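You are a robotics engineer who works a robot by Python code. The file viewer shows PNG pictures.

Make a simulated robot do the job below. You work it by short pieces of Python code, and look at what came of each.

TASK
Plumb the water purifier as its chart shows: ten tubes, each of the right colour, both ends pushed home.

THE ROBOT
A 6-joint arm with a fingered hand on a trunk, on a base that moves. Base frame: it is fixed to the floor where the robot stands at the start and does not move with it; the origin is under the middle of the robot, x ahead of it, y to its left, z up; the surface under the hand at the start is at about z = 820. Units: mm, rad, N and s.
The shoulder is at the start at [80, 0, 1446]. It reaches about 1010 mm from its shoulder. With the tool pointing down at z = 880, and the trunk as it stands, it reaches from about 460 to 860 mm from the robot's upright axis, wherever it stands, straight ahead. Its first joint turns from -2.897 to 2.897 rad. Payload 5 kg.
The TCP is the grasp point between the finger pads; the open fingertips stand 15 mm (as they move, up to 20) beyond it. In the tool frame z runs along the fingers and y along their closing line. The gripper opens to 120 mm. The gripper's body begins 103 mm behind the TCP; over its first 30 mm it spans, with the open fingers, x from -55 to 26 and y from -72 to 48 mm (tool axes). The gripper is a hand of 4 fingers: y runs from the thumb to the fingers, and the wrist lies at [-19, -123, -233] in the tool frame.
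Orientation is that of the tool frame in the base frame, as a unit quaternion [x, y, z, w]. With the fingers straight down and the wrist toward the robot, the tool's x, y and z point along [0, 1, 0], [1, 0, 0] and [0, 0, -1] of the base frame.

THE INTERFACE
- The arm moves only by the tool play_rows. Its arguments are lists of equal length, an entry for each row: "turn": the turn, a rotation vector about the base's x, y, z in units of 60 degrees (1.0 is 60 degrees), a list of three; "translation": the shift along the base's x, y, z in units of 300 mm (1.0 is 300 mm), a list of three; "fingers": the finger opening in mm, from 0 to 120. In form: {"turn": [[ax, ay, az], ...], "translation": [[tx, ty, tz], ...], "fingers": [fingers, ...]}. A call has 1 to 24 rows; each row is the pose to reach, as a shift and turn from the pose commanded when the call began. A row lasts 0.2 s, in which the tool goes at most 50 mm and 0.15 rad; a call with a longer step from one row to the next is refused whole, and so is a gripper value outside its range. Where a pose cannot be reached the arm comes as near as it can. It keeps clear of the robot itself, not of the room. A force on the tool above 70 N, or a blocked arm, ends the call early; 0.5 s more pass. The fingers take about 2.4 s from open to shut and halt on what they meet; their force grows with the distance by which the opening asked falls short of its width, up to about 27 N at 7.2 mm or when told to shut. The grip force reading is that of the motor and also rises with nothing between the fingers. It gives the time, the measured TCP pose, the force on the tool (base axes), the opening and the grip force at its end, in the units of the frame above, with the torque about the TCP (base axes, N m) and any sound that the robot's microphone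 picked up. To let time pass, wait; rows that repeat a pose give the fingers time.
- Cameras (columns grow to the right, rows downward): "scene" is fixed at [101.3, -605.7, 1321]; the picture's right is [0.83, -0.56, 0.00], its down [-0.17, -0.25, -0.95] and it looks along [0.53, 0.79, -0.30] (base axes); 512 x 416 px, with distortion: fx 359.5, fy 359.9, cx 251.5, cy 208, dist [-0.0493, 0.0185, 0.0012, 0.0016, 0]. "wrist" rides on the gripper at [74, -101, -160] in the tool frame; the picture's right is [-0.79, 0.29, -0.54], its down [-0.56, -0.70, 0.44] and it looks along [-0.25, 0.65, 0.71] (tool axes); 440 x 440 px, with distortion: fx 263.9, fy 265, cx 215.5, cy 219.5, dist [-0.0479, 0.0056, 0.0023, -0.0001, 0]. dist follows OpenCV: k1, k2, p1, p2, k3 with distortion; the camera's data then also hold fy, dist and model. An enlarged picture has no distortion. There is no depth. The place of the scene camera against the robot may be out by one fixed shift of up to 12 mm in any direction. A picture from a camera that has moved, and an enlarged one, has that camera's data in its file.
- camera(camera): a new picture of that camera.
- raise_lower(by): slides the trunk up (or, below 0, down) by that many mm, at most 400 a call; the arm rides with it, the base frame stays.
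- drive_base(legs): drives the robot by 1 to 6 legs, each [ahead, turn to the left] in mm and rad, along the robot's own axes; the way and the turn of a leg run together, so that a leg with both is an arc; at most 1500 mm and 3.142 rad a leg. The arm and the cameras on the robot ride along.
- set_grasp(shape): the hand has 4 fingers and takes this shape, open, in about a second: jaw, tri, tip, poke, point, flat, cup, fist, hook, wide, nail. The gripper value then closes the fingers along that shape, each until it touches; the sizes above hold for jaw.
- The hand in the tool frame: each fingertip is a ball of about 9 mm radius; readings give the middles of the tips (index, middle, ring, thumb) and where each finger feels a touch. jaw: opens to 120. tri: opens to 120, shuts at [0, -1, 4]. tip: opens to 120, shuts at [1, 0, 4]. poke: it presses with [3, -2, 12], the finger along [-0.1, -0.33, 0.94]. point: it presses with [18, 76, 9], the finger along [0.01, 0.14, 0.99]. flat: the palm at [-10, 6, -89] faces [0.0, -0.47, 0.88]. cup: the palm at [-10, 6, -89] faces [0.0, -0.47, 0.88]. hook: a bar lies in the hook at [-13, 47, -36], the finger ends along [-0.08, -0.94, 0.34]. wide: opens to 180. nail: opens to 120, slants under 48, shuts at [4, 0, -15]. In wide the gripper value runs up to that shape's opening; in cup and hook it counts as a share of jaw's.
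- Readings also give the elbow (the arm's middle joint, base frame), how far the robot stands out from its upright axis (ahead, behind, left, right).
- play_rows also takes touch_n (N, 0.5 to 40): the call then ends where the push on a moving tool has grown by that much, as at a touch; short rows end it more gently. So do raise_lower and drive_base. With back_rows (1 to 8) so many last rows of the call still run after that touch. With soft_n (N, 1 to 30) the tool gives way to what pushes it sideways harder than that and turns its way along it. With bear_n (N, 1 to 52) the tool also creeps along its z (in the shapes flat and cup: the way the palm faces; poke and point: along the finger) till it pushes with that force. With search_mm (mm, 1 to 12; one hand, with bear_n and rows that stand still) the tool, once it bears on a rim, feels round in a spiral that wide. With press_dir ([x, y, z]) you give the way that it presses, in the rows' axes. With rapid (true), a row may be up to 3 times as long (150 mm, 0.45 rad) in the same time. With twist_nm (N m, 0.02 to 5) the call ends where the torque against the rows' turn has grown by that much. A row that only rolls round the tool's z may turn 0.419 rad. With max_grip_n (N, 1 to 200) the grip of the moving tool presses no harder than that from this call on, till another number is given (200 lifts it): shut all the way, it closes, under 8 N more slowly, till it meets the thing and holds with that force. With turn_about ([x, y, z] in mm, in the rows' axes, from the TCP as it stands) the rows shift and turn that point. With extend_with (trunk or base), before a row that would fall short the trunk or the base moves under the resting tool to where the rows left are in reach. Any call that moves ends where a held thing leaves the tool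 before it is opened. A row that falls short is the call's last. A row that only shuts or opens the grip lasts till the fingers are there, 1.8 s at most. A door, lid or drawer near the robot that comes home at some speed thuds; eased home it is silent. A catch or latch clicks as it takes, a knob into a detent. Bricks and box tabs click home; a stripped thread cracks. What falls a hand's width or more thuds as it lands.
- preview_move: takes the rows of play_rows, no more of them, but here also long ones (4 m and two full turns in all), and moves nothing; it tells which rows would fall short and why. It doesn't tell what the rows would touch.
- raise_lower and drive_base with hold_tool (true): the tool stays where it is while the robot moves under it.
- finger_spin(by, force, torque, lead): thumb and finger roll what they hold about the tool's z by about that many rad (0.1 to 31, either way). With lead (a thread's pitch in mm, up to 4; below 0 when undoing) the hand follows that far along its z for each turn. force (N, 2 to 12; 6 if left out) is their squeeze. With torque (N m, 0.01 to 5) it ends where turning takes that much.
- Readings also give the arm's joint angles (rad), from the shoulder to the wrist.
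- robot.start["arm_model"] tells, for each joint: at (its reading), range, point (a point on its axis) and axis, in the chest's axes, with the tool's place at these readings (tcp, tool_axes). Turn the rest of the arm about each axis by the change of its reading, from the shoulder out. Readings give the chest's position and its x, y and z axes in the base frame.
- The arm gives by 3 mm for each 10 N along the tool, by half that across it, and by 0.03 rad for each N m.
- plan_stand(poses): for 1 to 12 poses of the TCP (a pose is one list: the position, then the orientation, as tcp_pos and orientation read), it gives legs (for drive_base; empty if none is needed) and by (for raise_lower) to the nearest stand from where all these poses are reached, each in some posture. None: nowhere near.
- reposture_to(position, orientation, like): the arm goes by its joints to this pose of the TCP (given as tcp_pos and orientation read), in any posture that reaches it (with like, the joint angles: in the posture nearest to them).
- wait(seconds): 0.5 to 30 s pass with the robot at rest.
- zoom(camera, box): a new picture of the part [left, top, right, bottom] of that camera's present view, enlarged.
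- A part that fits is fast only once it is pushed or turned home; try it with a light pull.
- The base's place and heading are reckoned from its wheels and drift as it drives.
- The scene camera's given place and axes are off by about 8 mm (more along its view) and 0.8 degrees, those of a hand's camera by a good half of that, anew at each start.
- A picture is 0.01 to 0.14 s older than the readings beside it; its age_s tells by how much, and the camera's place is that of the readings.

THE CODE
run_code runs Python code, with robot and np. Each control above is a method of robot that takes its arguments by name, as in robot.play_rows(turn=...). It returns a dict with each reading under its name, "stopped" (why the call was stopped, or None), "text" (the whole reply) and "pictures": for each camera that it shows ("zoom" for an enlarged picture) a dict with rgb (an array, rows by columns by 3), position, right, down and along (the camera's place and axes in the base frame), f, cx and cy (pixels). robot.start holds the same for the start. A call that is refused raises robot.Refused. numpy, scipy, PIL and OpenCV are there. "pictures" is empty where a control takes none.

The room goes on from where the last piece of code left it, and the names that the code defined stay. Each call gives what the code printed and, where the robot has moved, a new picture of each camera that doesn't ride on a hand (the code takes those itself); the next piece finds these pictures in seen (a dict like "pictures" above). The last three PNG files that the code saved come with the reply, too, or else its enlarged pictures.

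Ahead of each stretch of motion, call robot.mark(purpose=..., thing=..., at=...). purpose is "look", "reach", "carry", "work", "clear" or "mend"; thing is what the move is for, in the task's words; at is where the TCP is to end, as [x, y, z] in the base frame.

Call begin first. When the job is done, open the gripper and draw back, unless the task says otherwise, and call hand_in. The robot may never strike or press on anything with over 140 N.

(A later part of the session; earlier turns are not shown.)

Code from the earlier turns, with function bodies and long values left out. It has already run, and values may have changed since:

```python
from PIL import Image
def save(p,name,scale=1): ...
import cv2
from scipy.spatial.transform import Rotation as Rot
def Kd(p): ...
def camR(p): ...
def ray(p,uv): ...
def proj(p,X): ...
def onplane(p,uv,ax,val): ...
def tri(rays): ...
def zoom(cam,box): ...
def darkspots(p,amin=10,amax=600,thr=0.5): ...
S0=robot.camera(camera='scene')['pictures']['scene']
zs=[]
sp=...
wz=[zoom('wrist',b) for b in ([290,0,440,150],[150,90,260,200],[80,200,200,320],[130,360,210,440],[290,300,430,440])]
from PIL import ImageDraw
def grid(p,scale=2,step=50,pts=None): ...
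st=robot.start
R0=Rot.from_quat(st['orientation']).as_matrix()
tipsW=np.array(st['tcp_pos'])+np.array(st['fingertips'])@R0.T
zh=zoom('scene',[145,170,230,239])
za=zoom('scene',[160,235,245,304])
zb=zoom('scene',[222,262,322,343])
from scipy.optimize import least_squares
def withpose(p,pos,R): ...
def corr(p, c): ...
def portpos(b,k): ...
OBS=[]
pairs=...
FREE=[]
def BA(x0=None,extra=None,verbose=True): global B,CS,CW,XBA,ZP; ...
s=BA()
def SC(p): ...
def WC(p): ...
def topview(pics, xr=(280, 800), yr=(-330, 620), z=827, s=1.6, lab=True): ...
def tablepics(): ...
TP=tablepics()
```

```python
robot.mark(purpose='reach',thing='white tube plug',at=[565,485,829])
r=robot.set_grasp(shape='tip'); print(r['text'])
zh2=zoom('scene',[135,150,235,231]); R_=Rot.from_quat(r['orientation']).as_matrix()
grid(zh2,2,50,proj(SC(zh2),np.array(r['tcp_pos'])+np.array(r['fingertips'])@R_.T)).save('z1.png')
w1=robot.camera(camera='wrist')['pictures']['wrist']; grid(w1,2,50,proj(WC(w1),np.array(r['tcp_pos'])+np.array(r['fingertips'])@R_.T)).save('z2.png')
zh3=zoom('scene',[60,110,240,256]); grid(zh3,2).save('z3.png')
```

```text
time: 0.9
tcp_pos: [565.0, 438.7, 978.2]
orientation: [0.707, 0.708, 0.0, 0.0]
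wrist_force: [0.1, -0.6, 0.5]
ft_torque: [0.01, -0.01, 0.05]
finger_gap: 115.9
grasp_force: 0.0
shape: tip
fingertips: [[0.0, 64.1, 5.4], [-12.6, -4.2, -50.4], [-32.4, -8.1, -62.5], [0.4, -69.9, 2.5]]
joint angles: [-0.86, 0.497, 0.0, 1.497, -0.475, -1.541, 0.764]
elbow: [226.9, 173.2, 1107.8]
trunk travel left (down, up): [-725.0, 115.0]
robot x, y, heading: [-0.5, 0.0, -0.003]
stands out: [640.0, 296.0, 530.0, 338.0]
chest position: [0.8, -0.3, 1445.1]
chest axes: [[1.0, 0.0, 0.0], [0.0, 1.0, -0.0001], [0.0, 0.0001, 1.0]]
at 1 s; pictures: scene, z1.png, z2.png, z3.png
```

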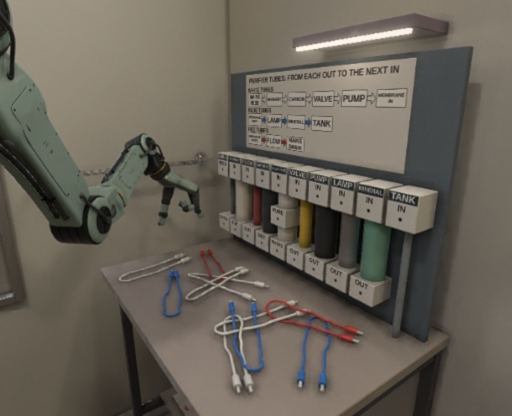

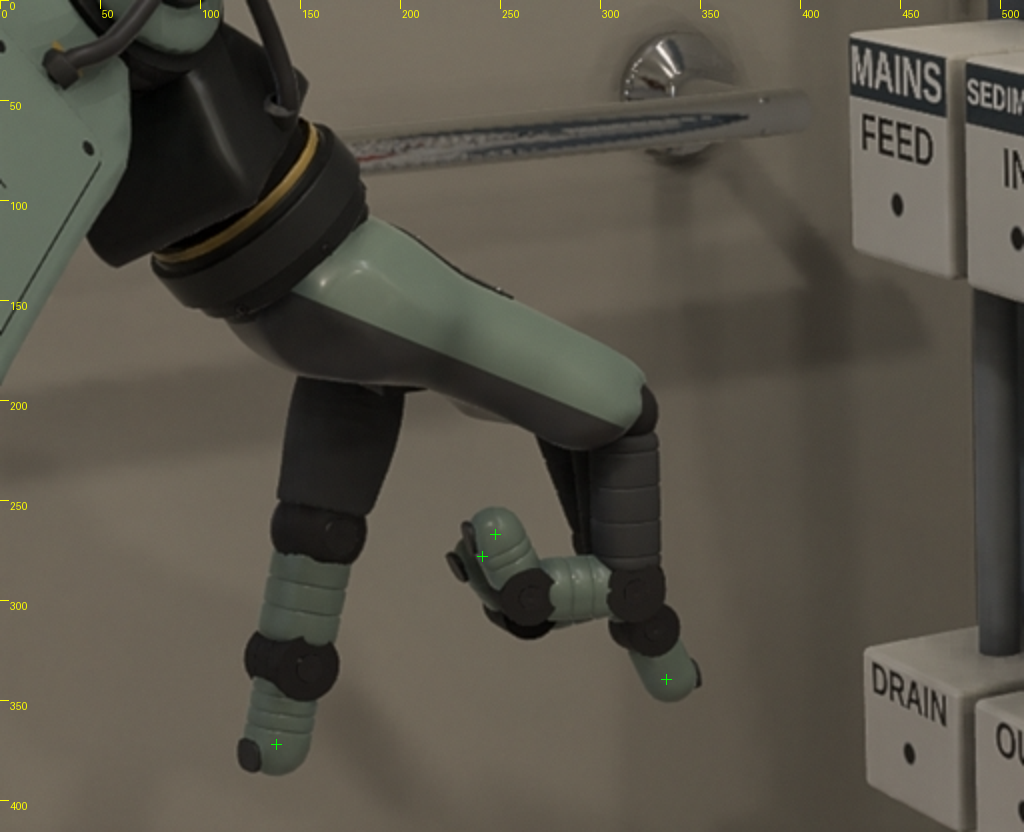

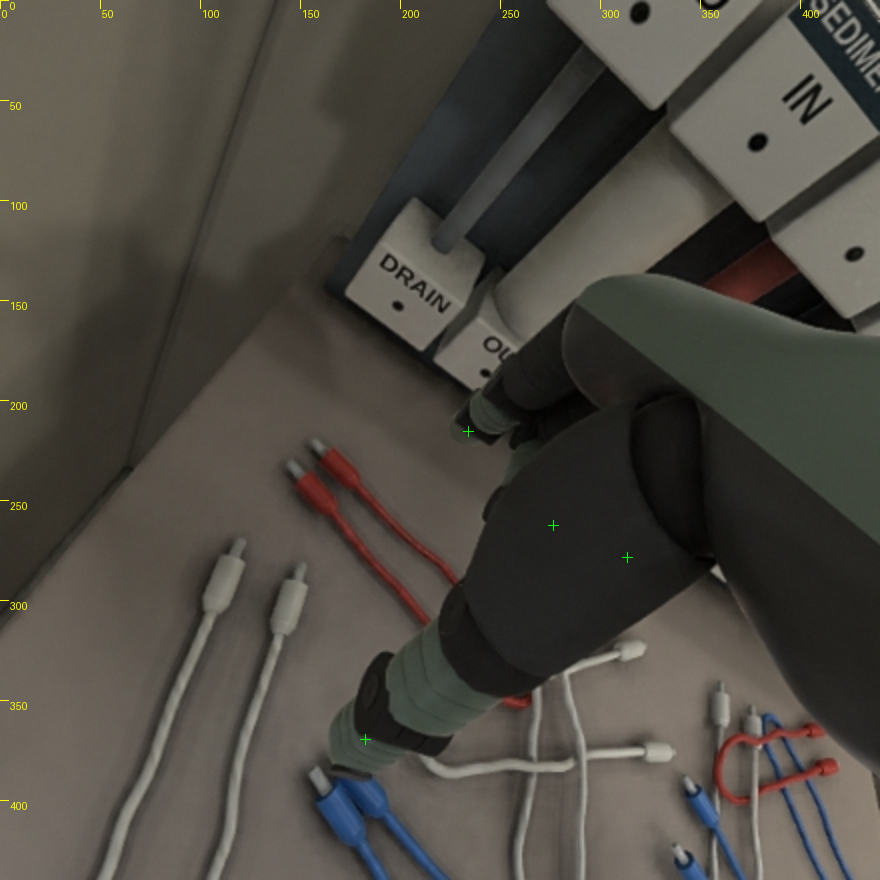

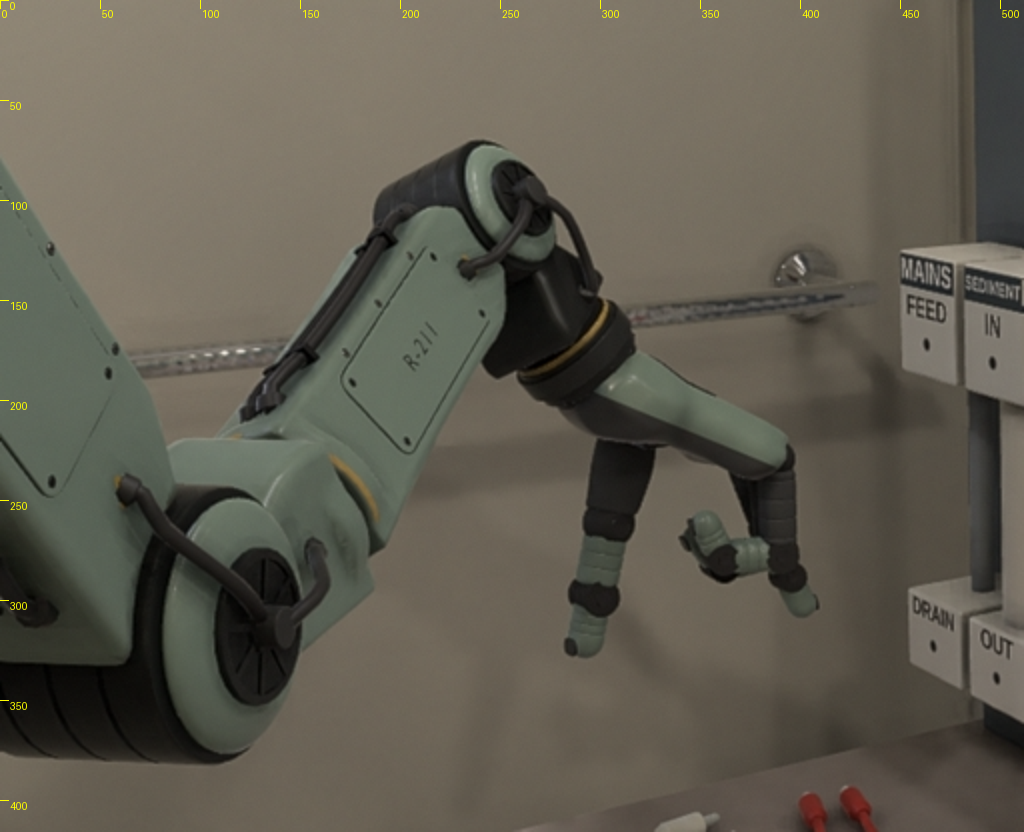

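```python
am=robot.start['arm_model']; IDX=[0,1,3,4,5,6]
Q0=np.array(am['at'])[IDX]; QR=np.array(am['range'])[IDX]
AX=np.array(am['axis'])[IDX]; AX/=np.linalg.norm(AX,axis=1)[:,None]; PT=np.array(am['point'])[IDX]
TCP0=np.array(am['tcp']); RT0=np.array(am['tool_axes']).T
def rod(a,t):
    K=np.array([[0,-a[2],a[1]],[a[2],0,-a[0]],[-a[1],a[0],0]]); return np.eye(3)+np.sin(t)*K+(1-np.cos(t))*K@K
def fk(q,chest):
    R=np.eye(3);t=np.array(chest,float); axs=[];pts=[]
    for i in range(6):
        axs.append(R@AX[i]); pts.append(R@PT[i]+t)
        Ri=rod(AX[i],q[i]-Q0[i]); t=t+R@(PT[i]-Ri@PT[i]); R=R@Ri
    return R@TCP0+t,R@RT0,np.array(axs),np.array(pts)
def ik(p,R,q,chest,it=60):
    q=np.array(q,float)
    for _ in range(it):
        pp,RR,axs,pts=fk(q,chest)
        e=np.r_[(p-pp)/300,Rot.from_matrix(R@RR.T).as_rotvec()]
        if np.abs(e).max()<1e-4: return q,True
        J=np.vstack([np.cross(axs,pp-pts).T/300,axs.T])
        dq=np.linalg.solve(J.T@J+1e-4*np.eye(6),J.T@e); q=q+dq*min(1,0.4/np.abs(dq).max())
    return q,False
def margin(q): return np.minimum(q-QR[:,0],QR[:,1]-q).min()
def Rgrasp(psi,t=35,mir=False,roll=0,pitch=0):
    # tool frame for a plug heading psi (deg), tool tilted t toward the stem; roll about the plug axis
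    t=np.radians(t); z=np.array([np.sin(t),0,-np.cos(t)]); x=np.array([np.cos(t),0,np.sin(t)])*(-1 if mir else 1)
    M=np.array([x,np.cross(z,x),z]).T
    return Rot.from_euler('ZYX',[psi,-pitch,roll],degrees=True).as_matrix()@M
def iks(p,R,chest):
    out=[]
    q1=-np.arctan2(p[1],p[0]-80)
    for q5,q6 in ((-1,-1.2),(1,-1.2),(0,1),(2,1),(-2,1)):
        q,ok=ik(p,R,[q1,0.6,1.2,q5,q6,0],chest)
        if ok:
            q=(q+np.pi)%(2*np.pi)-np.pi
            if q[2]>0 and not any(np.abs(q-o).max()<0.05 for o in out): out.append(q)
    return sorted(out,key=lambda q:q[4])
CH=np.array(r['chest position'])
for k in ['U0','L0','U4','L4','L8','U9']:
    for mir in (False,True):
        for roll in (-30,0,30):
            p=portpos(B,k)-[20,0,0]; print(k,mir,roll,[(q,round(margin(q),2)) for q in iks(p,Rgrasp(0,35,mir,roll),CH)])
```

```text
U0 False -30 []
U0 False 0 []
U0 False 30 [(array([-0.79,  1.06,  0.78, -0.48, -1.62,  2.63]), np.float64(0.37)), (array([-0.79,  1.06,  0.77,  2.66,  1.62, -0.51]), np.float64(0.2))]
U0 True -30 [(array([-0.74,  1.11,  0.73, -0.17, -1.34, -1.18]), np.float64(0.67)), (array([-0.74,  1.11,  0.73,  2.97,  1.34,  1.96]), np.float64(-0.11))]
U0 True 0 [(array([-0.6 ,  0.82,  1.21,  0.25, -1.21, -1.16]), np.float64(0.8)), (array([-0.6 ,  0.82,  1.21, -2.89,  1.21,  1.98]), np.float64(-0.03))]
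U0 True 30 [(array([-0.49,  0.63,  1.31,  0.78, -0.86, -1.29]), np.float64(1.15)), (array([-0.49,  0.63,  1.31, -2.36,  0.86,  1.85]), np.float64(0.5))]
L0 False -30 []
L0 False 0 []
L0 False 30 []
L0 True -30 []
L0 True 0 [(array([-0.6 ,  0.77,  0.72,  0.38, -0.69, -1.37]), np.float64(0.68)), (array([-0.6 ,  0.77,  0.72, -2.76,  0.69,  1.77]), np.float64(0.1))]
L0 True 30 [(array([-0.49,  0.68,  0.62,  1.5 , -0.57, -2.2 ]), np.float64(0.59)), (array([-0.49,  0.68,  0.62, -1.65,  0.56,  0.94]), np.float64(0.59))]
U4 False -30 [(array([-0.64,  0.69,  1.14, -1.34, -1.78,  1.89]), np.float64(0.23)), (array([-0.64,  0.69,  1.14,  1.8 ,  1.78, -1.25]), np.float64(0.23))]
U4 False 0 [(array([-0.54,  0.65,  1.48, -0.9 , -1.85,  1.93]), np.float64(0.16)), (array([-0.54,  0.65,  1.48,  2.24,  1.85, -1.21]), np.float64(0.16))]
U4 False 30 [(array([-0.37,  0.6 ,  1.71, -0.37, -1.89,  2.09]), np.float64(0.11)), (array([-0.37,  0.6 ,  1.71,  2.77,  1.89, -1.05]), np.float64(0.1))]
U4 True -30 [(array([-0.31,  0.67,  1.63,  0.04, -1.78, -1.58]), np.float64(0.22)), (array([-0.31,  0.67,  1.63, -3.1 ,  1.78,  1.56]), np.float64(-0.24))]
U4 True 0 [(array([-0.1 ,  0.57,  1.7 ,  0.58, -1.6 , -1.45]), np.float64(0.41)), (array([-0.11,  0.57,  1.7 , -2.56,  1.6 ,  1.69]), np.float64(0.3))]
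U4 True 30 [(array([ 0.05,  0.46,  1.6 ,  1.11, -1.33, -1.5 ]), np.float64(0.68)), (array([ 0.05,  0.46,  1.6 , -2.03,  1.33,  1.64]), np.float64(0.68))]
L4 False -30 []
L4 False 0 [(array([-0.54,  0.55,  1.05, -0.85, -1.51,  2.34]), np.float64(0.5)), (array([-0.54,  0.55,  1.05,  2.29,  1.51, -0.8 ]), np.float64(0.5))]
L4 False 30 [(array([-0.37,  0.41,  1.38, -0.36, -1.42,  2.27]), np.float64(0.59)), (array([-0.37,  0.41,  1.38,  2.78,  1.42, -0.87]), np.float64(0.08))]
L4 True -30 [(array([-0.31,  0.48,  1.33,  0.04, -1.3 , -1.6 ]), np.float64(0.71)), (array([-0.31,  0.48,  1.33, -3.1 ,  1.3 ,  1.54]), np.float64(-0.23))]
L4 True 0 [(array([-0.1 ,  0.4 ,  1.35,  0.64, -1.17, -1.75]), np.float64(0.83)), (array([-0.1 ,  0.4 ,  1.35, -2.5 ,  1.17,  1.39]), np.float64(0.36))]
L4 True 30 [(array([ 0.05,  0.41,  1.08,  1.31, -1.12, -2.07]), np.float64(0.88)), (array([ 0.05,  0.41,  1.08, -1.83,  1.12,  1.07]), np.float64(0.88))]
L8 False -30 [(array([-0.13,  0.34,  1.13, -1.32, -1.19,  2.11]), np.float64(0.82)), (array([-0.13,  0.34,  1.13,  1.82,  1.19, -1.03]), np.float64(0.82))]
L8 False 0 [(array([ 0.02,  0.32,  1.43, -0.69, -1.21,  1.83]), np.float64(0.79)), (array([ 0.02,  0.32,  1.43,  2.45,  1.21, -1.31]), np.float64(0.41))]
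L8 False 30 [(array([ 0.22,  0.36,  1.47, -0.09, -1.32,  1.69]), np.float64(0.69)), (array([ 0.22,  0.36,  1.47,  3.05,  1.32, -1.45]), np.float64(-0.19))]
L8 True -30 [(array([ 0.25,  0.46,  1.37,  0.31, -1.41, -2.15]), np.float64(0.6)), (array([ 0.25,  0.46,  1.37, -2.83,  1.41,  0.99]), np.float64(0.03))]
L8 True 0 [(array([ 0.44,  0.57,  1.08,  0.84, -1.47, -2.23]), np.float64(0.54)), (array([ 0.44,  0.57,  1.08, -2.3 ,  1.47,  0.91]), np.float64(0.54))]
L8 True 30 []
U9 False -30 [(array([ 0.03,  0.38,  1.68, -1.07, -1.27,  1.47]), np.float64(0.74)), (array([ 0.03,  0.38,  1.68,  2.07,  1.27, -1.67]), np.float64(0.74))]
U9 False 0 [(array([ 0.17,  0.49,  1.77, -0.54, -1.56,  1.41]), np.float64(0.45)), (array([ 0.17,  0.49,  1.77,  2.6 ,  1.56, -1.73]), np.float64(0.26))]
U9 False 30 [(array([ 0.37,  0.6 ,  1.7 , -0.02, -1.78,  1.54]), np.float64(0.23)), (array([ 0.36,  0.6 ,  1.7 ,  3.12,  1.78, -1.6 ]), np.float64(-0.26))]
U9 True -30 [(array([ 0.38,  0.7 ,  1.56,  0.37, -1.86, -2.11]), np.float64(0.15)), (array([ 0.38,  0.7 ,  1.56, -2.77,  1.86,  1.03]), np.float64(0.09))]
U9 True 0 [(array([ 0.55,  0.78,  1.29,  0.89, -1.82, -1.98]), np.float64(0.18)), (array([ 0.55,  0.78,  1.29, -2.25,  1.82,  1.16]), np.float64(0.18))]
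U9 True 30 [(array([ 0.66,  0.88,  0.84,  1.32, -1.77, -2.02]), np.float64(0.24)), (array([ 0.66,  0.88,  0.84, -1.82,  1.77,  1.13]), np.float64(0.24))]
at 1 s; pictures: none, as the robot has not moved
```

```python
PL={'W1a':(565,485,10),'W1b':(570,445,10),'R1a':(648,468,72),'B1a':(490,374,68),'W2a':(685,285,0),'W3a':(678,163,-60),'W3b':(608,125,-76),'W4a':(682,30,0),'B2a':(548,110,62),'W5a':(433,-135,-112),'B3a':(520,-188,-137),'R2b':(691,-155,-70)}
for k,(x,y,psi) in PL.items():
    for mir in (False,True):
        if mir and psi>20: continue
        for dz in (-100,0,100):
            print(k,mir,dz,[(q,round(margin(q),2)) for q in iks(np.array([x,y,827.]),Rgrasp(psi,35,mir),CH+[0,0,dz])])
```

```text
W1a False -100 [(array([-1.07,  0.86,  0.51, -0.82, -1.63,  2.74]), np.float64(0.26)), (array([-1.07,  0.86,  0.51,  2.32,  1.63, -0.4 ]), np.float64(0.38))]
W1a False 0 []
W1a False 100 []
W1a True -100 [(array([-0.72,  0.36,  1.47,  0.33, -1.03, -1.28]), np.float64(0.97)), (array([-0.72,  0.37,  1.47, -2.82,  1.03,  1.86]), np.float64(0.05))]
W1a True 0 [(array([-0.72,  0.36,  1.17,  0.41, -0.76, -1.42]), np.float64(1.14)), (array([-0.72,  0.36,  1.17, -2.73,  0.76,  1.73]), np.float64(0.13))]
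W1a True 100 [(array([-0.72,  0.49,  0.65,  0.73, -0.42, -1.8 ]), np.float64(0.62)), (array([-0.72,  0.49,  0.65, -2.41,  0.42,  1.34]), np.float64(0.45))]
W1b False -100 [(array([-1.04,  0.69,  0.84, -0.84, -1.71,  2.6 ]), np.float64(0.3)), (array([-1.04,  0.69,  0.84,  2.3 ,  1.71, -0.55]), np.float64(0.3))]
W1b False 0 []
W1b False 100 []
W1b True -100 [(array([-0.66,  0.31,  1.55,  0.37, -1.08, -1.34]), np.float64(0.93)), (array([-0.66,  0.31,  1.55, -2.77,  1.08,  1.8 ]), np.float64(0.09))]
W1b True 0 [(array([-0.66,  0.3 ,  1.27,  0.46, -0.82, -1.48]), np.float64(1.19)), (array([-0.66,  0.3 ,  1.27, -2.68,  0.82,  1.66]), np.float64(0.18))]
W1b True 100 [(array([-0.66,  0.4 ,  0.81,  0.71, -0.51, -1.81]), np.float64(0.78)), (array([-0.66,  0.4 ,  0.81, -2.43,  0.51,  1.34]), np.float64(0.43))]
R1a False -100 [(array([-0.73,  0.42,  1.31, -0.37, -0.95,  1.35]), np.float64(1.06)), (array([-0.73,  0.42,  1.31,  2.77,  0.95, -1.79]), np.float64(0.09))]
R1a False 0 [(array([-0.73,  0.46,  0.96, -0.5 , -0.66,  1.53]), np.float64(0.93)), (array([-0.73,  0.46,  0.96,  2.65,  0.66, -1.61]), np.float64(0.22))]
R1a False 100 []
B1a False -100 [(array([-0.87, -0.01,  1.9 , -0.48, -1.17,  1.48]), np.float64(0.67)), (array([-0.87, -0.01,  1.9 ,  2.66,  1.17, -1.66]), np.float64(0.2))]
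B1a False 0 [(array([-0.87, -0.02,  1.62, -0.57, -0.92,  1.65]), np.float64(0.95)), (array([-0.87, -0.02,  1.62,  2.57,  0.92, -1.49]), np.float64(0.29))]
B1a False 100 [(array([-0.87,  0.04,  1.24, -0.76, -0.67,  1.92]), np.float64(1.08)), (array([-0.87,  0.04,  1.24,  2.38,  0.67, -1.22]), np.float64(0.48))]
W2a False -100 [(array([-0.73,  0.63,  0.96, -0.86, -1.65,  2.47]), np.float64(0.36)), (array([-0.73,  0.63,  0.96,  2.28,  1.65, -0.67]), np.float64(0.36))]
W2a False 0 []
W2a False 100 []
W2a True -100 [(array([-0.32,  0.35,  1.49,  0.49, -1.13, -1.5 ]), np.float64(0.88)), (array([-0.32,  0.35,  1.49, -2.65,  1.13,  1.64]), np.float64(0.21))]
W2a True 0 [(array([-0.32,  0.34,  1.2 ,  0.59, -0.88, -1.68]), np.float64(1.13)), (array([-0.32,  0.35,  1.2 , -2.56,  0.88,  1.46]), np.float64(0.31))]
W2a True 100 [(array([-0.32,  0.46,  0.71,  0.87, -0.59, -2.06]), np.float64(0.67)), (array([-0.32,  0.46,  0.71, -2.27,  0.59,  1.08]), np.float64(0.59))]
W3a False -100 []
W3a False 0 []
W3a False 100 []
W3a True -100 [(array([-0.44,  0.26,  1.62, -0.46, -1.15, -0.27]), np.float64(0.86)), (array([-0.44,  0.26,  1.62,  2.68,  1.15,  2.88]), np.float64(0.13))]
W3a True 0 [(array([-0.44,  0.25,  1.35, -0.55, -0.9 , -0.1 ]), np.float64(1.11)), (array([-0.44,  0.25,  1.35,  2.59,  0.9 ,  3.04]), np.float64(-0.04))]
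W3a True 100 [(array([-0.44,  0.33,  0.93, -0.77, -0.63,  0.2 ]), np.float64(0.89)), (array([-0.44,  0.33,  0.93,  2.37,  0.63, -2.94]), np.float64(0.06))]
W3b False -100 []
W3b False 0 []
W3b False 100 []
W3b True -100 [(array([-0.51,  0.16,  1.77, -0.66, -1.36,  0.  ]), np.float64(0.65)), (array([-0.51,  0.16,  1.76,  2.48,  1.36, -3.14]), np.float64(-0.14))]
W3b True 0 [(array([-0.51,  0.13,  1.5 , -0.72, -1.13,  0.19]), np.float64(0.87)), (array([-0.51,  0.13,  1.5 ,  2.42,  1.13, -2.95]), np.float64(0.06))]
W3b True 100 [(array([-0.51,  0.19,  1.12, -0.86, -0.91,  0.46]), np.float64(1.09)), (array([-0.51,  0.19,  1.12,  2.28,  0.91, -2.68]), np.float64(0.32))]
W4a False -100 [(array([-0.33,  0.25,  1.57, -0.8 , -1.5 ,  2.03]), np.float64(0.51)), (array([-0.33,  0.25,  1.57,  2.34,  1.5 , -1.11]), np.float64(0.51))]
W4a False 0 [(array([-0.33,  0.25,  1.27, -0.84, -1.3 ,  2.25]), np.float64(0.71)), (array([-0.33,  0.25,  1.27,  2.3 ,  1.3 , -0.89]), np.float64(0.56))]
W4a False 100 [(array([-0.33,  0.36,  0.79, -0.96, -1.07,  2.56]), np.float64(0.44)), (array([-0.33,  0.36,  0.79,  2.18,  1.07, -0.58]), np.float64(0.68))]
W4a True -100 [(array([ 0.19,  0.3 ,  1.57,  0.75, -1.44, -1.9 ]), np.float64(0.57)), (array([ 0.19,  0.3 ,  1.57, -2.39,  1.44,  1.24]), np.float64(0.47))]
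W4a True 0 [(array([ 0.19,  0.29,  1.29,  0.8 , -1.23, -2.11]), np.float64(0.78)), (array([ 0.19,  0.29,  1.29, -2.34,  1.23,  1.03]), np.float64(0.52))]
W4a True 100 [(array([ 0.19,  0.38,  0.85,  0.93, -1.  , -2.41]), np.float64(0.59)), (array([ 0.19,  0.38,  0.85, -2.21,  1.  ,  0.73]), np.float64(0.65))]
B2a False -100 [(array([-0.12, -0.2 ,  2.09,  0.03, -1.03,  0.82]), np.float64(0.48)), (array([-0.12, -0.2 ,  2.09, -3.11,  1.03, -2.32]), np.float64(-0.25))]
B2a False 0 [(array([-0.12, -0.22,  1.81,  0.04, -0.73,  0.8 ]), np.float64(0.76)), (array([-0.12, -0.22,  1.81, -3.1 ,  0.73, -2.34]), np.float64(-0.24))]
B2a False 100 [(array([-0.12, -0.16,  1.45,  0.07, -0.44,  0.77]), np.float64(0.99)), (array([-0.12, -0.16,  1.45, -3.07,  0.44, -2.37]), np.float64(-0.21))]
W5a False -100 [(array([ 0.08,  0.37,  1.39, -0.47, -2.54, -2.91]), np.float64(-0.53)), (array([0.08, 0.37, 1.39, 2.67, 2.54, 0.23]), np.float64(-0.53))]
W5a False 0 [(array([0.08, 0.39, 1.07, 2.8 , 2.26, 0.41]), np.float64(-0.25))]
W5a False 100 []
W5a True -100 [(array([-0.07, -0.21,  2.16, -0.75, -1.5 ,  0.12]), np.float64(0.41)), (array([-0.07, -0.21,  2.16,  2.4 ,  1.5 , -3.02]), np.float64(-0.02))]
W5a True 0 [(array([-0.07, -0.24,  1.89, -0.78, -1.28,  0.33]), np.float64(0.68)), (array([-0.07, -0.24,  1.89,  2.36,  1.28, -2.81]), np.float64(0.19))]
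W5a True 100 [(array([-0.07, -0.2 ,  1.55, -0.87, -1.08,  0.57]), np.float64(0.92)), (array([-0.07, -0.2 ,  1.55,  2.27,  1.08, -2.58]), np.float64(0.43))]
B3a False -100 [(array([ 0.27,  0.83,  0.58, -0.1 , -2.26, -2.41]), np.float64(-0.25)), (array([0.27, 0.83, 0.57, 3.04, 2.26, 0.73]), np.float64(-0.25))]
B3a False 0 []
B3a False 100 []
B3a True -100 [(array([ 0.04,  0.17,  1.74, -0.86, -1.69,  0.36]), np.float64(0.31)), (array([ 0.04,  0.17,  1.74,  2.29,  1.69, -2.78]), np.float64(0.22))]
B3a True 0 [(array([ 0.04,  0.15,  1.47, -0.85, -1.5 ,  0.58]), np.float64(0.5)), (array([ 0.04,  0.15,  1.47,  2.29,  1.5 , -2.57]), np.float64(0.44))]
B3a True 100 [(array([ 0.04,  0.21,  1.09, -0.89, -1.29,  0.83]), np.float64(0.71)), (array([ 0.04,  0.21,  1.09,  2.25,  1.29, -2.32]), np.float64(0.61))]
R2b False -100 []
R2b False 0 []
R2b False 100 []
R2b True -100 [(array([ 0.19,  0.22,  1.67, -0.1 , -1.04, -0.74]), np.float64(0.89)), (array([0.19, 0.22, 1.67, 3.04, 1.04, 2.41]), np.float64(-0.18))]
R2b True 0 [(array([ 0.19,  0.21,  1.4 , -0.13, -0.76, -0.69]), np.float64(1.16)), (array([0.19, 0.21, 1.4 , 3.02, 0.76, 2.45]), np.float64(-0.15))]
R2b True 100 [(array([ 0.19,  0.28,  1.  , -0.21, -0.43, -0.6 ]), np.float64(0.97)), (array([0.19, 0.28, 1.  , 2.93, 0.43, 2.55]), np.float64(-0.07))]
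at 1 s; pictures: none, as the robot has not moved
```

```python
Cn=onplane(WC(w1),(65,234),2,0); print('corner on floor',Cn, onplane(WC(w1),(0,311),2,0))
print('scene px of corner line',proj(SC(S0),[[Cn[0],Cn[1],z] for z in (1200,1500,1800)]))
print('rail',onplane(SC(S0),(201,158),1,Cn[1]-50))
print('board back', onplane(WC(w1),(165,145),2,820))
for k in ['L0','L2']:
    for dz in (-150,-100,-50,0):
        for roll in (15,30,45,60,75,90):
            p=portpos(B,k)-[15,0,0]; s_=[q for q in iks(p,Rgrasp(0,35,False,roll),CH+[0,0,dz]) if q[4]<0]
            if s_: print(k,dz,roll,[(q,round(float(margin(q)),2)) for q in s_])
```

```text
corner on floor [944.75 695.06   0.  ] [598.36 692.83   0.  ]
scene px of corner line [[237.45 137.28]
 [236.89  61.96]
 [236.39 -20.72]]
rail [ 745.08  645.06 1134.58]
board back [824.92 537.43 820.  ]
L0 -150 30 [(array([-0.79,  1.05,  0.63, -0.48, -1.48,  2.7 ]), 0.3)]
L0 -150 45 [(array([-0.73,  0.88,  0.97, -0.28, -1.47,  2.68]), 0.32)]
L0 -150 60 [(array([-0.67,  0.76,  1.16, -0.08, -1.36,  2.7 ]), 0.3)]
L0 -150 75 [(array([-0.6 ,  0.66,  1.25,  0.14, -1.21,  2.71]), 0.29)]
L0 -150 90 [(array([-0.55,  0.58,  1.27,  0.39, -1.  ,  2.67]), 0.33)]
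L0 -100 30 [(array([-0.79,  1.1 ,  0.39, -0.5 , -1.31,  2.79]), 0.21)]
L0 -100 45 [(array([-0.73,  0.86,  0.86, -0.29, -1.34,  2.72]), 0.28)]
L0 -100 60 [(array([-0.67,  0.73,  1.06, -0.08, -1.24,  2.71]), 0.29)]
L0 -100 75 [(array([-0.6 ,  0.64,  1.15,  0.15, -1.08,  2.69]), 0.31)]
L0 -100 90 [(array([-0.55,  0.57,  1.15,  0.42, -0.88,  2.61]), 0.4)]
L0 -50 45 [(array([-0.73,  0.87,  0.7 , -0.3 , -1.2 ,  2.77]), 0.24)]
L0 -50 60 [(array([-0.67,  0.73,  0.93, -0.08, -1.1 ,  2.73]), 0.28)]
L0 -50 75 [(array([-0.6 ,  0.63,  1.01,  0.16, -0.94,  2.67]), 0.34)]
L0 -50 90 [(array([-0.55,  0.57,  0.99,  0.49, -0.74,  2.51]), 0.49)]
L0 0 45 [(array([-0.73,  0.96,  0.37, -0.34, -0.96,  2.85]), 0.15)]
L0 0 60 [(array([-0.67,  0.75,  0.73, -0.09, -0.93,  2.74]), 0.26)]
L0 0 75 [(array([-0.6 ,  0.65,  0.82,  0.19, -0.77,  2.63]), 0.38)]
L0 0 90 [(array([-0.55,  0.61,  0.77,  0.61, -0.59,  2.36]), 0.64)]
L2 -150 15 [(array([-0.68,  0.79,  1.13, -0.67, -1.75,  2.35]), 0.26)]
L2 -150 30 [(array([-0.61,  0.71,  1.32, -0.44, -1.72,  2.39]), 0.29)]
L2 -150 45 [(array([-0.53,  0.63,  1.46, -0.2 , -1.65,  2.45]), 0.36)]
L2 -150 60 [(array([-0.44,  0.55,  1.54,  0.04, -1.54,  2.5 ]), 0.47)]
L2 -150 75 [(array([-0.36,  0.48,  1.57,  0.29, -1.39,  2.52]), 0.48)]
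L2 -150 90 [(array([-0.3 ,  0.42,  1.55,  0.55, -1.21,  2.49]), 0.51)]
L2 -100 15 [(array([-0.68,  0.76,  1.03, -0.66, -1.65,  2.42]), 0.36)]
L2 -100 30 [(array([-0.61,  0.67,  1.24, -0.43, -1.61,  2.44]), 0.4)]
L2 -100 45 [(array([-0.53,  0.59,  1.38, -0.2 , -1.53,  2.47]), 0.47)]
L2 -100 60 [(array([-0.44,  0.51,  1.46,  0.04, -1.42,  2.49]), 0.51)]
L2 -100 75 [(array([-0.36,  0.44,  1.48,  0.3 , -1.27,  2.48]), 0.52)]
L2 -100 90 [(array([-0.3 ,  0.39,  1.44,  0.58, -1.1 ,  2.41]), 0.59)]
L2 -50 15 [(array([-0.68,  0.76,  0.9 , -0.65, -1.54,  2.51]), 0.47)]
L2 -50 30 [(array([-0.61,  0.64,  1.14, -0.44, -1.49,  2.49]), 0.51)]
L2 -50 45 [(array([-0.53,  0.56,  1.29, -0.2 , -1.41,  2.5 ]), 0.51)]
L2 -50 60 [(array([-0.44,  0.48,  1.36,  0.05, -1.29,  2.49]), 0.51)]
L2 -50 75 [(array([-0.36,  0.42,  1.37,  0.32, -1.14,  2.44]), 0.56)]
L2 -50 90 [(array([-0.3 ,  0.38,  1.31,  0.63, -0.98,  2.32]), 0.69)]
L2 0 15 [(array([-0.68,  0.78,  0.7 , -0.66, -1.4 ,  2.61]), 0.39)]
L2 0 30 [(array([-0.61,  0.64,  1.  , -0.44, -1.37,  2.55]), 0.45)]
L2 0 45 [(array([-0.53,  0.54,  1.16, -0.21, -1.28,  2.52]), 0.48)]
L2 0 60 [(array([-0.44,  0.47,  1.24,  0.05, -1.15,  2.48]), 0.52)]
L2 0 75 [(array([-0.36,  0.42,  1.23,  0.34, -1.  ,  2.39]), 0.62)]
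L2 0 90 [(array([-0.3 ,  0.39,  1.14,  0.7 , -0.86,  2.2 ]), 0.8)]
at 1 s; pictures: none, as the robot has not moved
```

```python
za1=WC(zoom('wrist',[125,205,200,280])); za2=WC(zoom('wrist',[90,255,170,335]))
a=topview([WC(w1),za1],xr=(620,710),yr=(420,510),z=828,s=8); b=topview([WC(w1),za2],xr=(530,620),yr=(420,510),z=828,s=8)
Image.fromarray(np.hstack([np.array(a),np.array(b)])).save('z1.png')
```

```text
at 1 s; pictures: z1.png
```

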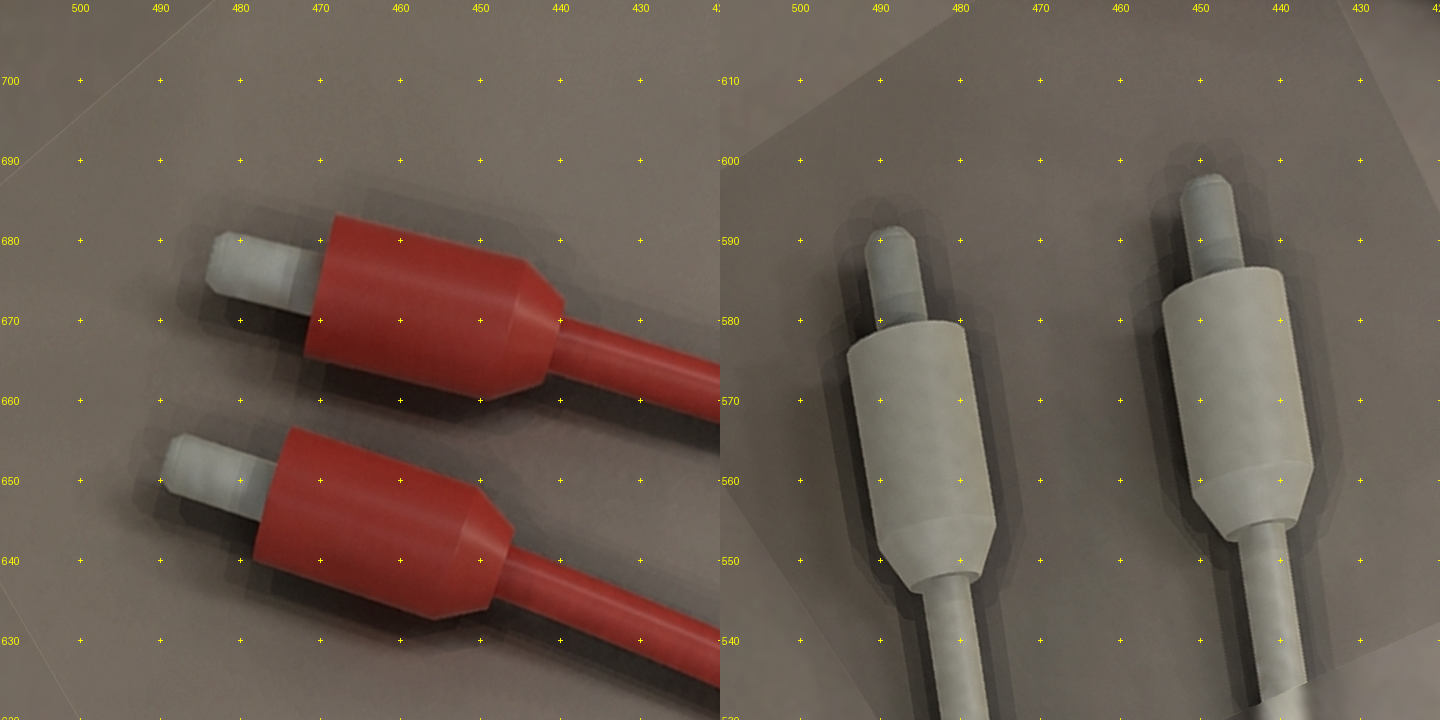

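```python
import time
from scipy.spatial.transform import Slerp
from scipy.interpolate import PchipInterpolator
LAST=r; CMD=[np.array(r['tcp_pos']),Rot.from_quat(r['orientation']).as_matrix(),120.]
def pose(rr=None):
    rr=rr or LAST; return np.array(rr['tcp_pos']),Rot.from_quat(rr['orientation']).as_matrix()
def qnow(): return np.array(LAST['joint angles'])[IDX]
def brief(rr):
    keys=['stopped','tcp_pos','wrist_force','ft_torque','finger_gap','grasp_force']
    print('t',rr['time'],{k:rr.get(k) for k in keys},'tips',rr['fingertips'][0],rr['fingertips'][3])
    std=('time','tcp_pos','orientation','wrist_force','ft_torque','finger_gap','grasp_force','shape','fingertips','joint angles','elbow','trunk travel','robot x','stands out','chest')
    ex=[l for l in rr['text'].split('\n') if not l.startswith(std)]
    if ex: print('  ',' | '.join(ex))
def send(rows,quiet=False,resync=False,**kw):
    global LAST,CMD
    p0,R0_=CMD[0],CMD[1]
    rr=robot.play_rows(turn=[(Rot.from_matrix(R@R0_.T).as_rotvec()/np.radians(60)).tolist() for p,R,f in rows],
        translation=[((p-p0)/300).tolist() for p,R,f in rows],fingers=[float(f) for p,R,f in rows],**kw)
    LAST=rr
    if rr['stopped'] or resync or 'bear_n' in kw or 'soft_n' in kw: CMD=[*pose(rr),rows[-1][2]]
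    else: CMD=[np.array(rows[-1][0],float),rows[-1][1],rows[-1][2]]
    if not quiet or rr['stopped']: brief(rr)
    return rr
def path(wps,vmax=40,wmax=0.13,nmin=2,start=None):
    # smooth rows through waypoints (p,R,f), easing in and out
    W=[start or CMD]+list(wps); P=np.array([w[0] for w in W],float); Rs=Rot.from_matrix(np.array([w[1] for w in W])); F=np.array([w[2] for w in W],float)
    d=[max(np.linalg.norm(P[i+1]-P[i])/vmax,(Rs[i+1]*Rs[i].inv()).magnitude()/wmax,abs(F[i+1]-F[i])/11,0.05) for i in range(len(W)-1)]
    s=np.r_[0,np.cumsum(d)]; ip=PchipInterpolator(s,P); sl=Slerp(s,Rs)
    n=max(nmin,int(np.ceil(s[-1]))+2)
    while True:
        v=np.minimum(np.minimum((np.arange(n)+1)/2.5,(n-np.arange(n))/3.0),1); u=np.clip(np.cumsum(v)/v.sum()*s[-1],0,s[-1])
        pp=ip(u); rs=sl(u)
        dp=np.linalg.norm(np.diff(np.vstack([P[:1],pp]),axis=0),axis=1).max()
        ra=Rot.concatenate([Rs[:1],rs]); dr=(ra[1:]*ra[:-1].inv()).magnitude().max()
        if dp<49 and dr<0.146: break
        n+=1
    return [(pp[i],rs[i].as_matrix(),float(np.interp(u[i],s,F))) for i in range(n)]
# coarse hand model: spheres in the tool frame
HS=np.array([[0,20,4,9],[0,-20,4,9],[0,35,-20,11],[3,48,-48,12],[8,38,-95,18],[0,-32,-22,12],[0,-45,-55,14],[5,-55,-90,20],
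 [-14,12,-33,11],[-14,46,-40,11],[-35,10,-40,11],[-36,46,-43,11],[-40,35,-95,18],[-38,-15,-120,22],[5,-20,-120,22],[-19,-65,-160,42],[-19,-95,-195,48],[-19,-123,-233,58],[74,-101,-160,25]],float)
def clear(p,R,q=None,chest=None):
    C=p+HS[:,:3]@R.T; rad=HS[:,3]
    tb=(C[:,2]-rad-820)[2:].min()
    dx=np.where(C[:,2]>1185,np.minimum(825-C[:,0],np.hypot(np.maximum(B[0]-C[:,0],0),C[:,2]-1185)),np.where(C[:,2]<880,np.hypot(np.maximum(B[0]-C[:,0],0),880-C[:,2]),B[0]-C[:,0]))-rad
    return tb,dx[2:].min(),(625-C[:,1]-rad).min()
def check(rows,verbose=True):
    q=qnow(); ch=np.array(LAST['chest position']); m=9; cl=np.full(3,1e9); okall=True; dq=0
    for p,R,f in rows:
        q2,ok=ik(p,R,q,ch); okall&=ok; dq=max(dq,np.abs(q2-q).max()); q=q2; m=min(m,margin(q)); cl=np.minimum(cl,clear(p,R))
    if verbose: print('rows',len(rows),'ik',okall,'joint margin %.2f'%m,'max dq %.2f'%dq,'q',q,'clear table/board/wall',cl.round(0))
    return okall and m>0.03 and cl.min()>0
def go(wps,quiet=False,force=False,**kw):
    pk={k:kw.pop(k) for k in ('vmax','wmax','nmin') if k in kw}
    rows=path(wps,**pk)
    if not check(rows,not quiet) and not force: check(rows); raise RuntimeError('path check failed')
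    for i in range(0,len(rows),24):
        rr=send(rows[i:i+24],quiet=quiet,**kw)
        if rr['stopped']: raise RuntimeError('stopped: '+str(rr['stopped']))
    return rr
def dirv(psi): return np.array([np.cos(np.radians(psi)),np.sin(np.radians(psi)),0])
PINCH=np.array([0.5,0,4.])
G=np.array([670.7,454.4,829.]); psi=77; Rg=Rgrasp(psi,35)
pre=G-Rg@PINCH-35*dirv(psi)+[0,0,32]
robot.mark(purpose='reach',thing='red tube plug',at=(G-Rg@PINCH).tolist())
go([(pre,Rg,28)])
w2=robot.camera(camera='wrist')['pictures']['wrist']; p_,R_=pose()
grid(w2,2,50,proj(WC(w2),p_+np.array(LAST['fingertips'])[[0,3]]@R_.T)).save('z1.png')
print(pre, Rot.from_matrix(R_@Rg.T).as_rotvec())
```

```text
rows 11 ik True joint margin 0.49 max dq 0.10 q [-0.61  0.37  1.21 -0.21 -0.74  1.14] clear table/board/wall [46. 37. 92.]
t 3.6 {'stopped': None, 'tcp_pos': [662.6, 417.2, 865.2], 'wrist_force': [-0.4, -0.3, 0.2], 'ft_torque': [-0.02, -0.04, 0.01], 'finger_gap': 34.2, 'grasp_force': 6.6} tips [0.4, 25.0, 6.0] [-0.4, -26.7, 4.0]
   joints allow a turn about the tool's z of: [1.571, -0.349]
[662.22 417.66 863.99] [-0.   -0.    0.01]
at 4 s; pictures: scene, z1.png
```

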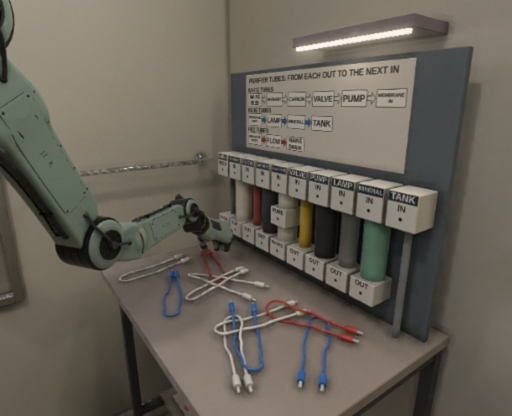

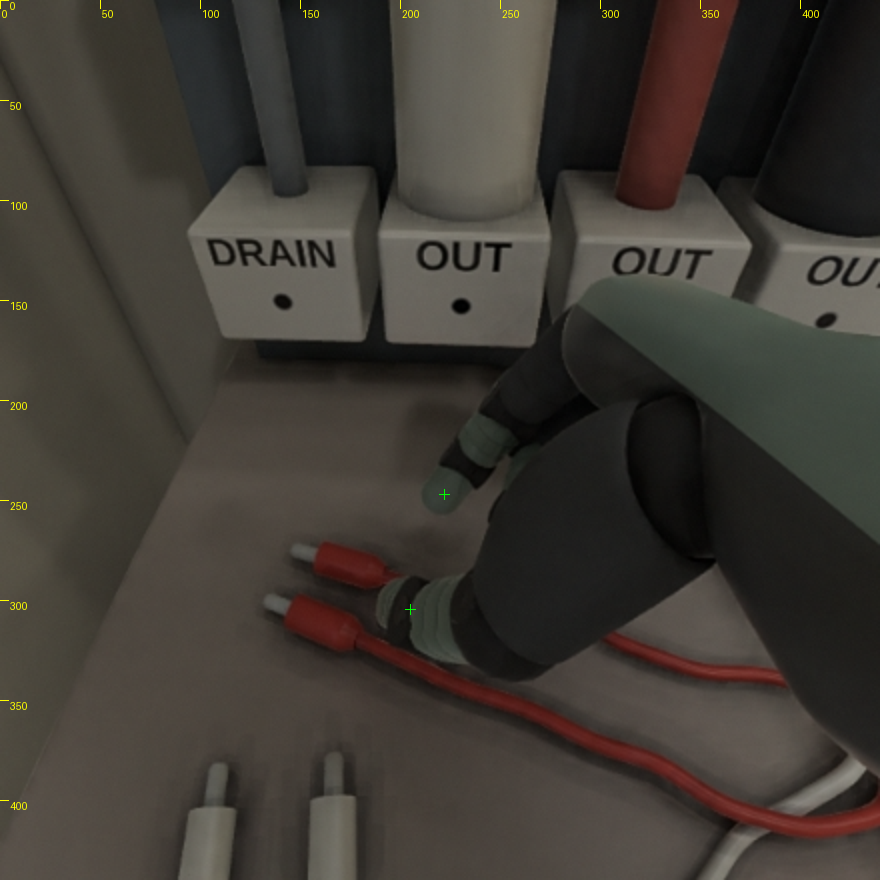

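```python
from scipy.ndimage import gaussian_filter,map_coordinates
from scipy.optimize import minimize
def zoom_at(cam,X,half):
    p=robot.camera(camera=cam)['pictures'][cam]; pc=WC(p) if cam=='wrist' else SC(p)
    u,v=proj(pc,X); H,W=p['rgb'].shape[:2]; hv=half*H/W
    if not(0<u<W and 0<v<H): return None
    u=np.clip(u,half,W-half); v=np.clip(v,hv,H-hv)
    return zoom(cam,[round(u-half),round(v-hv),round(u+half),round(v+hv)])
def findhole(z,X,cam='w',tol=40):
    pc=WC(z) if cam=='w' else SC(z); uv=proj(pc,X)
    g=cv2.GaussianBlur(cv2.cvtColor(np.asarray(z['rgb']).astype('uint8'),cv2.COLOR_RGB2GRAY).astype('float32'),(0,0),1.0)
    ring=proj(pc,[X+3.9*np.array([0,np.cos(a),np.sin(a)]) for a in np.linspace(0,2*np.pi,24,endpoint=False)])
    A=cv2.contourArea(ring.astype('float32'))
    out=proj(pc,[X+9*np.array([0,np.cos(a),np.sin(a)]) for a in np.linspace(0,2*np.pi,24,endpoint=False)])
    bg=np.median(map_coordinates(g,[out[:,1],out[:,0]],order=1,mode='nearest'))
    m=(g<0.6*bg).astype('uint8'); n,l,st_,c=cv2.connectedComponentsWithStats(m)
    best=None
    for i in range(1,n):
        d=np.linalg.norm(c[i]-uv)
        x,y,w_,h,a=st_[i]
        if d<tol and 0.6*A<a<1.6*A and x>0 and y>0 and x+w_<g.shape[1] and y+h<g.shape[0] and (best is None or d<best[0]):
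            cs,_=cv2.findContours((l==i).astype('uint8'),cv2.RETR_EXTERNAL,cv2.CHAIN_APPROX_NONE); el=cv2.fitEllipse(cs[0])
            if abs(np.pi*el[1][0]*el[1][1]/4/cv2.contourArea(cs[0])-1)<0.04: best=(d,c[i],a/A)
    return best
def seeports(keys,add=True):
    out={}
    for k in keys:
        X=portpos(B,k); z=zoom_at('wrist',X,37)
        if z is None: continue
        b=findhole(z,X)
        if b:
            out[k]=onplane(WC(z),b[1],0,X[0])-X
            if add: OBS.append(('w',z,tuple(b[1]),'port',k,1.5))
    print({k:v[1:].round(1).tolist() for k,v in out.items()}); return out
seeports(['L0','L1','L3'])
# plug model along its axis, origin = grip point 16 mm behind the sleeve's front
PROF=[(-14,4.5),(-8,7.5),(16,7.5),(16,3.2),(29,3.2),(30,2.3)]
def outline(p,G,a,n=14):
    # silhouette sample points (px), outward normals, part id
    a=a/np.linalg.norm(a); c=np.array(p['position'])-G; s0=c@a; e1=c-s0*a; D=np.linalg.norm(e1); e1/=D; e2=np.cross(a,e1)
    segs=[]
    for (s1,r1),(s2,r2),m,pid in ((PROF[0],PROF[1],n//3,0),(PROF[1],PROF[2],n,1),((17,3.2),PROF[4],n//2,2)):
        for sg in (1,-1):
            ss=np.linspace(s1,s2,m); rr=np.linspace(r1,r2,m); ca=rr/D
            segs.append((G+ss[:,None]*a+rr[:,None]*(ca[:,None]*e1+sg*np.sqrt(1-ca**2)[:,None]*e2),pid))
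    th=np.linspace(-1.35,1.35,n)
    segs.append((G+16*a+7.5*(np.cos(th)[:,None]*e1+np.sin(th)[:,None]*e2),3))
    th=np.linspace(-1.0,1.0,n//3); sg=1 if s0<30 else -1
    segs.append((G+30*a+2.3*(sg*np.cos(th)[:,None]*e1+np.sin(th)[:,None]*e2),4))
    th=np.linspace(-1.2,1.2,n//3)
    segs.append((G-14*a+4.5*(np.cos(th)[:,None]*e1+np.sin(th)[:,None]*e2),5))
    allp=proj(p,np.vstack([s for s,_ in segs])); U=[];N=[];I=[];i=0
    for s,pid in segs:
        u=allp[i:i+len(s)]; i+=len(s); t=np.gradient(u,axis=0); t/=np.linalg.norm(t,axis=1)[:,None]+1e-9
        U.append(u);N.append(np.c_[t[:,1],-t[:,0]]);I+= [pid]*len(s)
    return np.vstack(U),np.vstack(N),np.array(I),np.vstack([s for s,_ in segs])
def grads(p,sig):
    im=np.log(np.asarray(p['rgb']).astype(float)+15)
    return gaussian_filter(im,(sig,sig,0),order=(0,1,0))*sig,gaussian_filter(im,(sig,sig,0),order=(1,0,0))*sig
def escore(p,gr,G,a,parts=None):
    U,N,I,_=outline(p,G,a)
    if parts is not None: k=np.isin(I,parts); U=U[k];N=N[k]
    v=np.array([map_coordinates(gr[0][...,c],[U[:,1],U[:,0]],order=1)*N[:,0]+map_coordinates(gr[1][...,c],[U[:,1],U[:,0]],order=1)*N[:,1] for c in range(3)])
    return np.tanh(np.linalg.norm(v,axis=0)/0.2).mean()
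def overlay(p,G,a,size=440,gain=1.5):
    U,N,I,_=outline(p,G,a); im=Image.fromarray(np.clip(np.asarray(p['rgb'])*gain,0,255).astype('uint8')); d=ImageDraw.Draw(im)
    for u,v in U: d.ellipse([u-1,v-1,u+1,v+1],fill=(0,255,0))
    return im if size==im.height else im.resize((int(im.width*size/im.height),size),Image.LANCZOS)
ZAX=827.5
def fit_table(p,x,y,psi,parts=None,z=None,spread=3):
    z=z or ZAX; best=None; g1=grads(p,4.0); g2=grads(p,1.8); rng=np.random.default_rng(0)
    f=lambda v,gr:-escore(p,gr,np.array([v[0],v[1],z]),dirv(v[2]),parts)
    c=np.array([x,y,psi])+np.vstack([np.zeros(3),rng.normal(size=(300,3))*[spread,spread,spread*1.5]])
    c=c[np.argsort([f(v,g1) for v in c])[:4]]
    for v in c:
        for gr in (g1,g2): o=minimize(f,v,args=(gr,),method='Nelder-Mead',options=dict(initial_simplex=v+np.vstack([np.zeros(3),np.diag([.8,.8,2])]),xatol=.02,fatol=1e-4)); v=o.x
        if best is None or o.fun<best.fun: best=o
    return best.x,-best.fun
s=BA(XBA)
zp=WC(zoom_at('wrist',G,45))
ims=[]
for g0 in ((670.7,454.4,77),(643.4,460.7,72)):
    v,sc=fit_table(zp,*g0); print(v,sc); ims.append(np.array(overlay(zp,np.r_[v[:2],ZAX],dirv(v[2]))))
    v,sc=fit_table(WC(wz[2]),*g0); print('earlier view',v,sc)
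Image.fromarray(np.hstack(ims)).save('z1.png'); brief(robot.wait(seconds=0.5)) if False else None
```

```text
{'L0': [-0.7, -0.8], 'L1': [-0.1, -1.0], 'L3': [0.7, -1.2]}
cost 11.062439458013618 127
CS [ 14.04 -15.61  -4.25] [1.21 0.61 0.11] sd [4.85 1.2  6.08]
CW [-1.39  1.51 -0.14] [-0.11  0.12 -0.07] sd [1.31 1.32 1.52] [0.22 0.16 0.16]
B [ 754.97  138.1     0.01   78.47 1112.53  908.93 1010.77] 0.4758339806624779 sd [1.39 2.08 0.   0.38 1.16 0.7  0.92]
ZP 825.5494619703305 0.911702002315407
[670.86 454.94  76.29] 0.8121760550603557
earlier view [670.54 456.04  76.44] 0.8199274450984096
[643.62 461.15  71.56] 0.824842484128929
earlier view [643.15 462.14  71.8 ] 0.8225188807241754
at 4 s; pictures: z1.png
```

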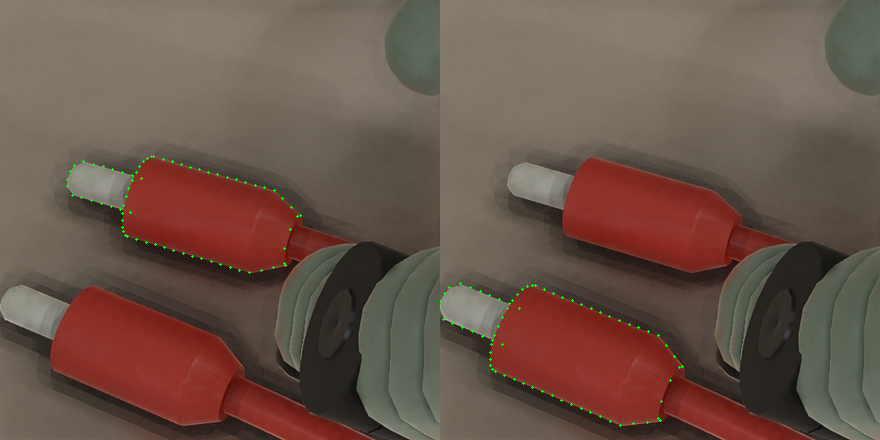

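```python
G=np.array([670.9,455.0,829.]); psi=76.3; Rg=Rgrasp(psi,35); PINCH=np.array([0,-0.7,5.0])
side=Rg[:,1]
T=G-Rg@PINCH+3*side
robot.mark(purpose='reach',thing='red tube plug',at=T.tolist())
go([(T+[0,0,12]-9*dirv(psi),Rg,22)],vmax=14)
rows=[(T+np.array([0,0,dz])-max(dz-3,0)*dirv(psi),Rg,22) for dz in (9,6,3,1,-1,-3,-5)]
rr=send(rows,touch_n=2.5)
p_,R_=pose(); print('tips',p_+np.array(LAST['fingertips'])[[0,3]]@R_.T)
zp=WC(zoom_at('wrist',G,55)); overlay(zp,np.r_[G[:2],ZAX],dirv(psi)).save('z1.png')
```

```text
rows 5 ik True joint margin 1.00 max dq 0.06 q [-0.64  0.44  1.03 -0.29 -0.66  1.25] clear table/board/wall [ 27.  31. 164.]
t 5.2 {'stopped': None, 'tcp_pos': [671.0, 444.3, 844.3], 'wrist_force': [-0.1, 0.2, 1.1], 'ft_torque': [0.01, 0.01, 0.02], 'finger_gap': 19.6, 'grasp_force': 0.1} tips [1.1, 20.3, 5.0] [-0.2, -21.0, 4.1]
   joints allow a turn about the tool's z of: [1.222, -0.349]
t 6.7 {'stopped': "stopped in row 5: the force on the tool changed by as much as was asked; the commanded pose now lies on the row's line, as far along as the tool got", 'tcp_pos': [673.5, 451.9, 835.9], 'wrist_force': [1.1, 0.2, 0.5], 'ft_torque': [-0.01, 0.03, 0.0], 'finger_gap': 20.6, 'grasp_force': 0.0} tips [1.1, 20.3, 5.0] [-0.2, -21.0, 4.1]
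   touch: [-, -, -, [-7.6, -23.3, 14.2]] | joints allow a turn about the tool's z of: [1.047, -0.349] | stopped in row 5: the force on the tool changed by as much as was asked; the commanded pose now lies on the row's line, as far along as the tool got
tips [[694.1  450.73 832.37]
 [653.61 459.01 832.47]]
at 7 s; pictures: scene, z1.png
```

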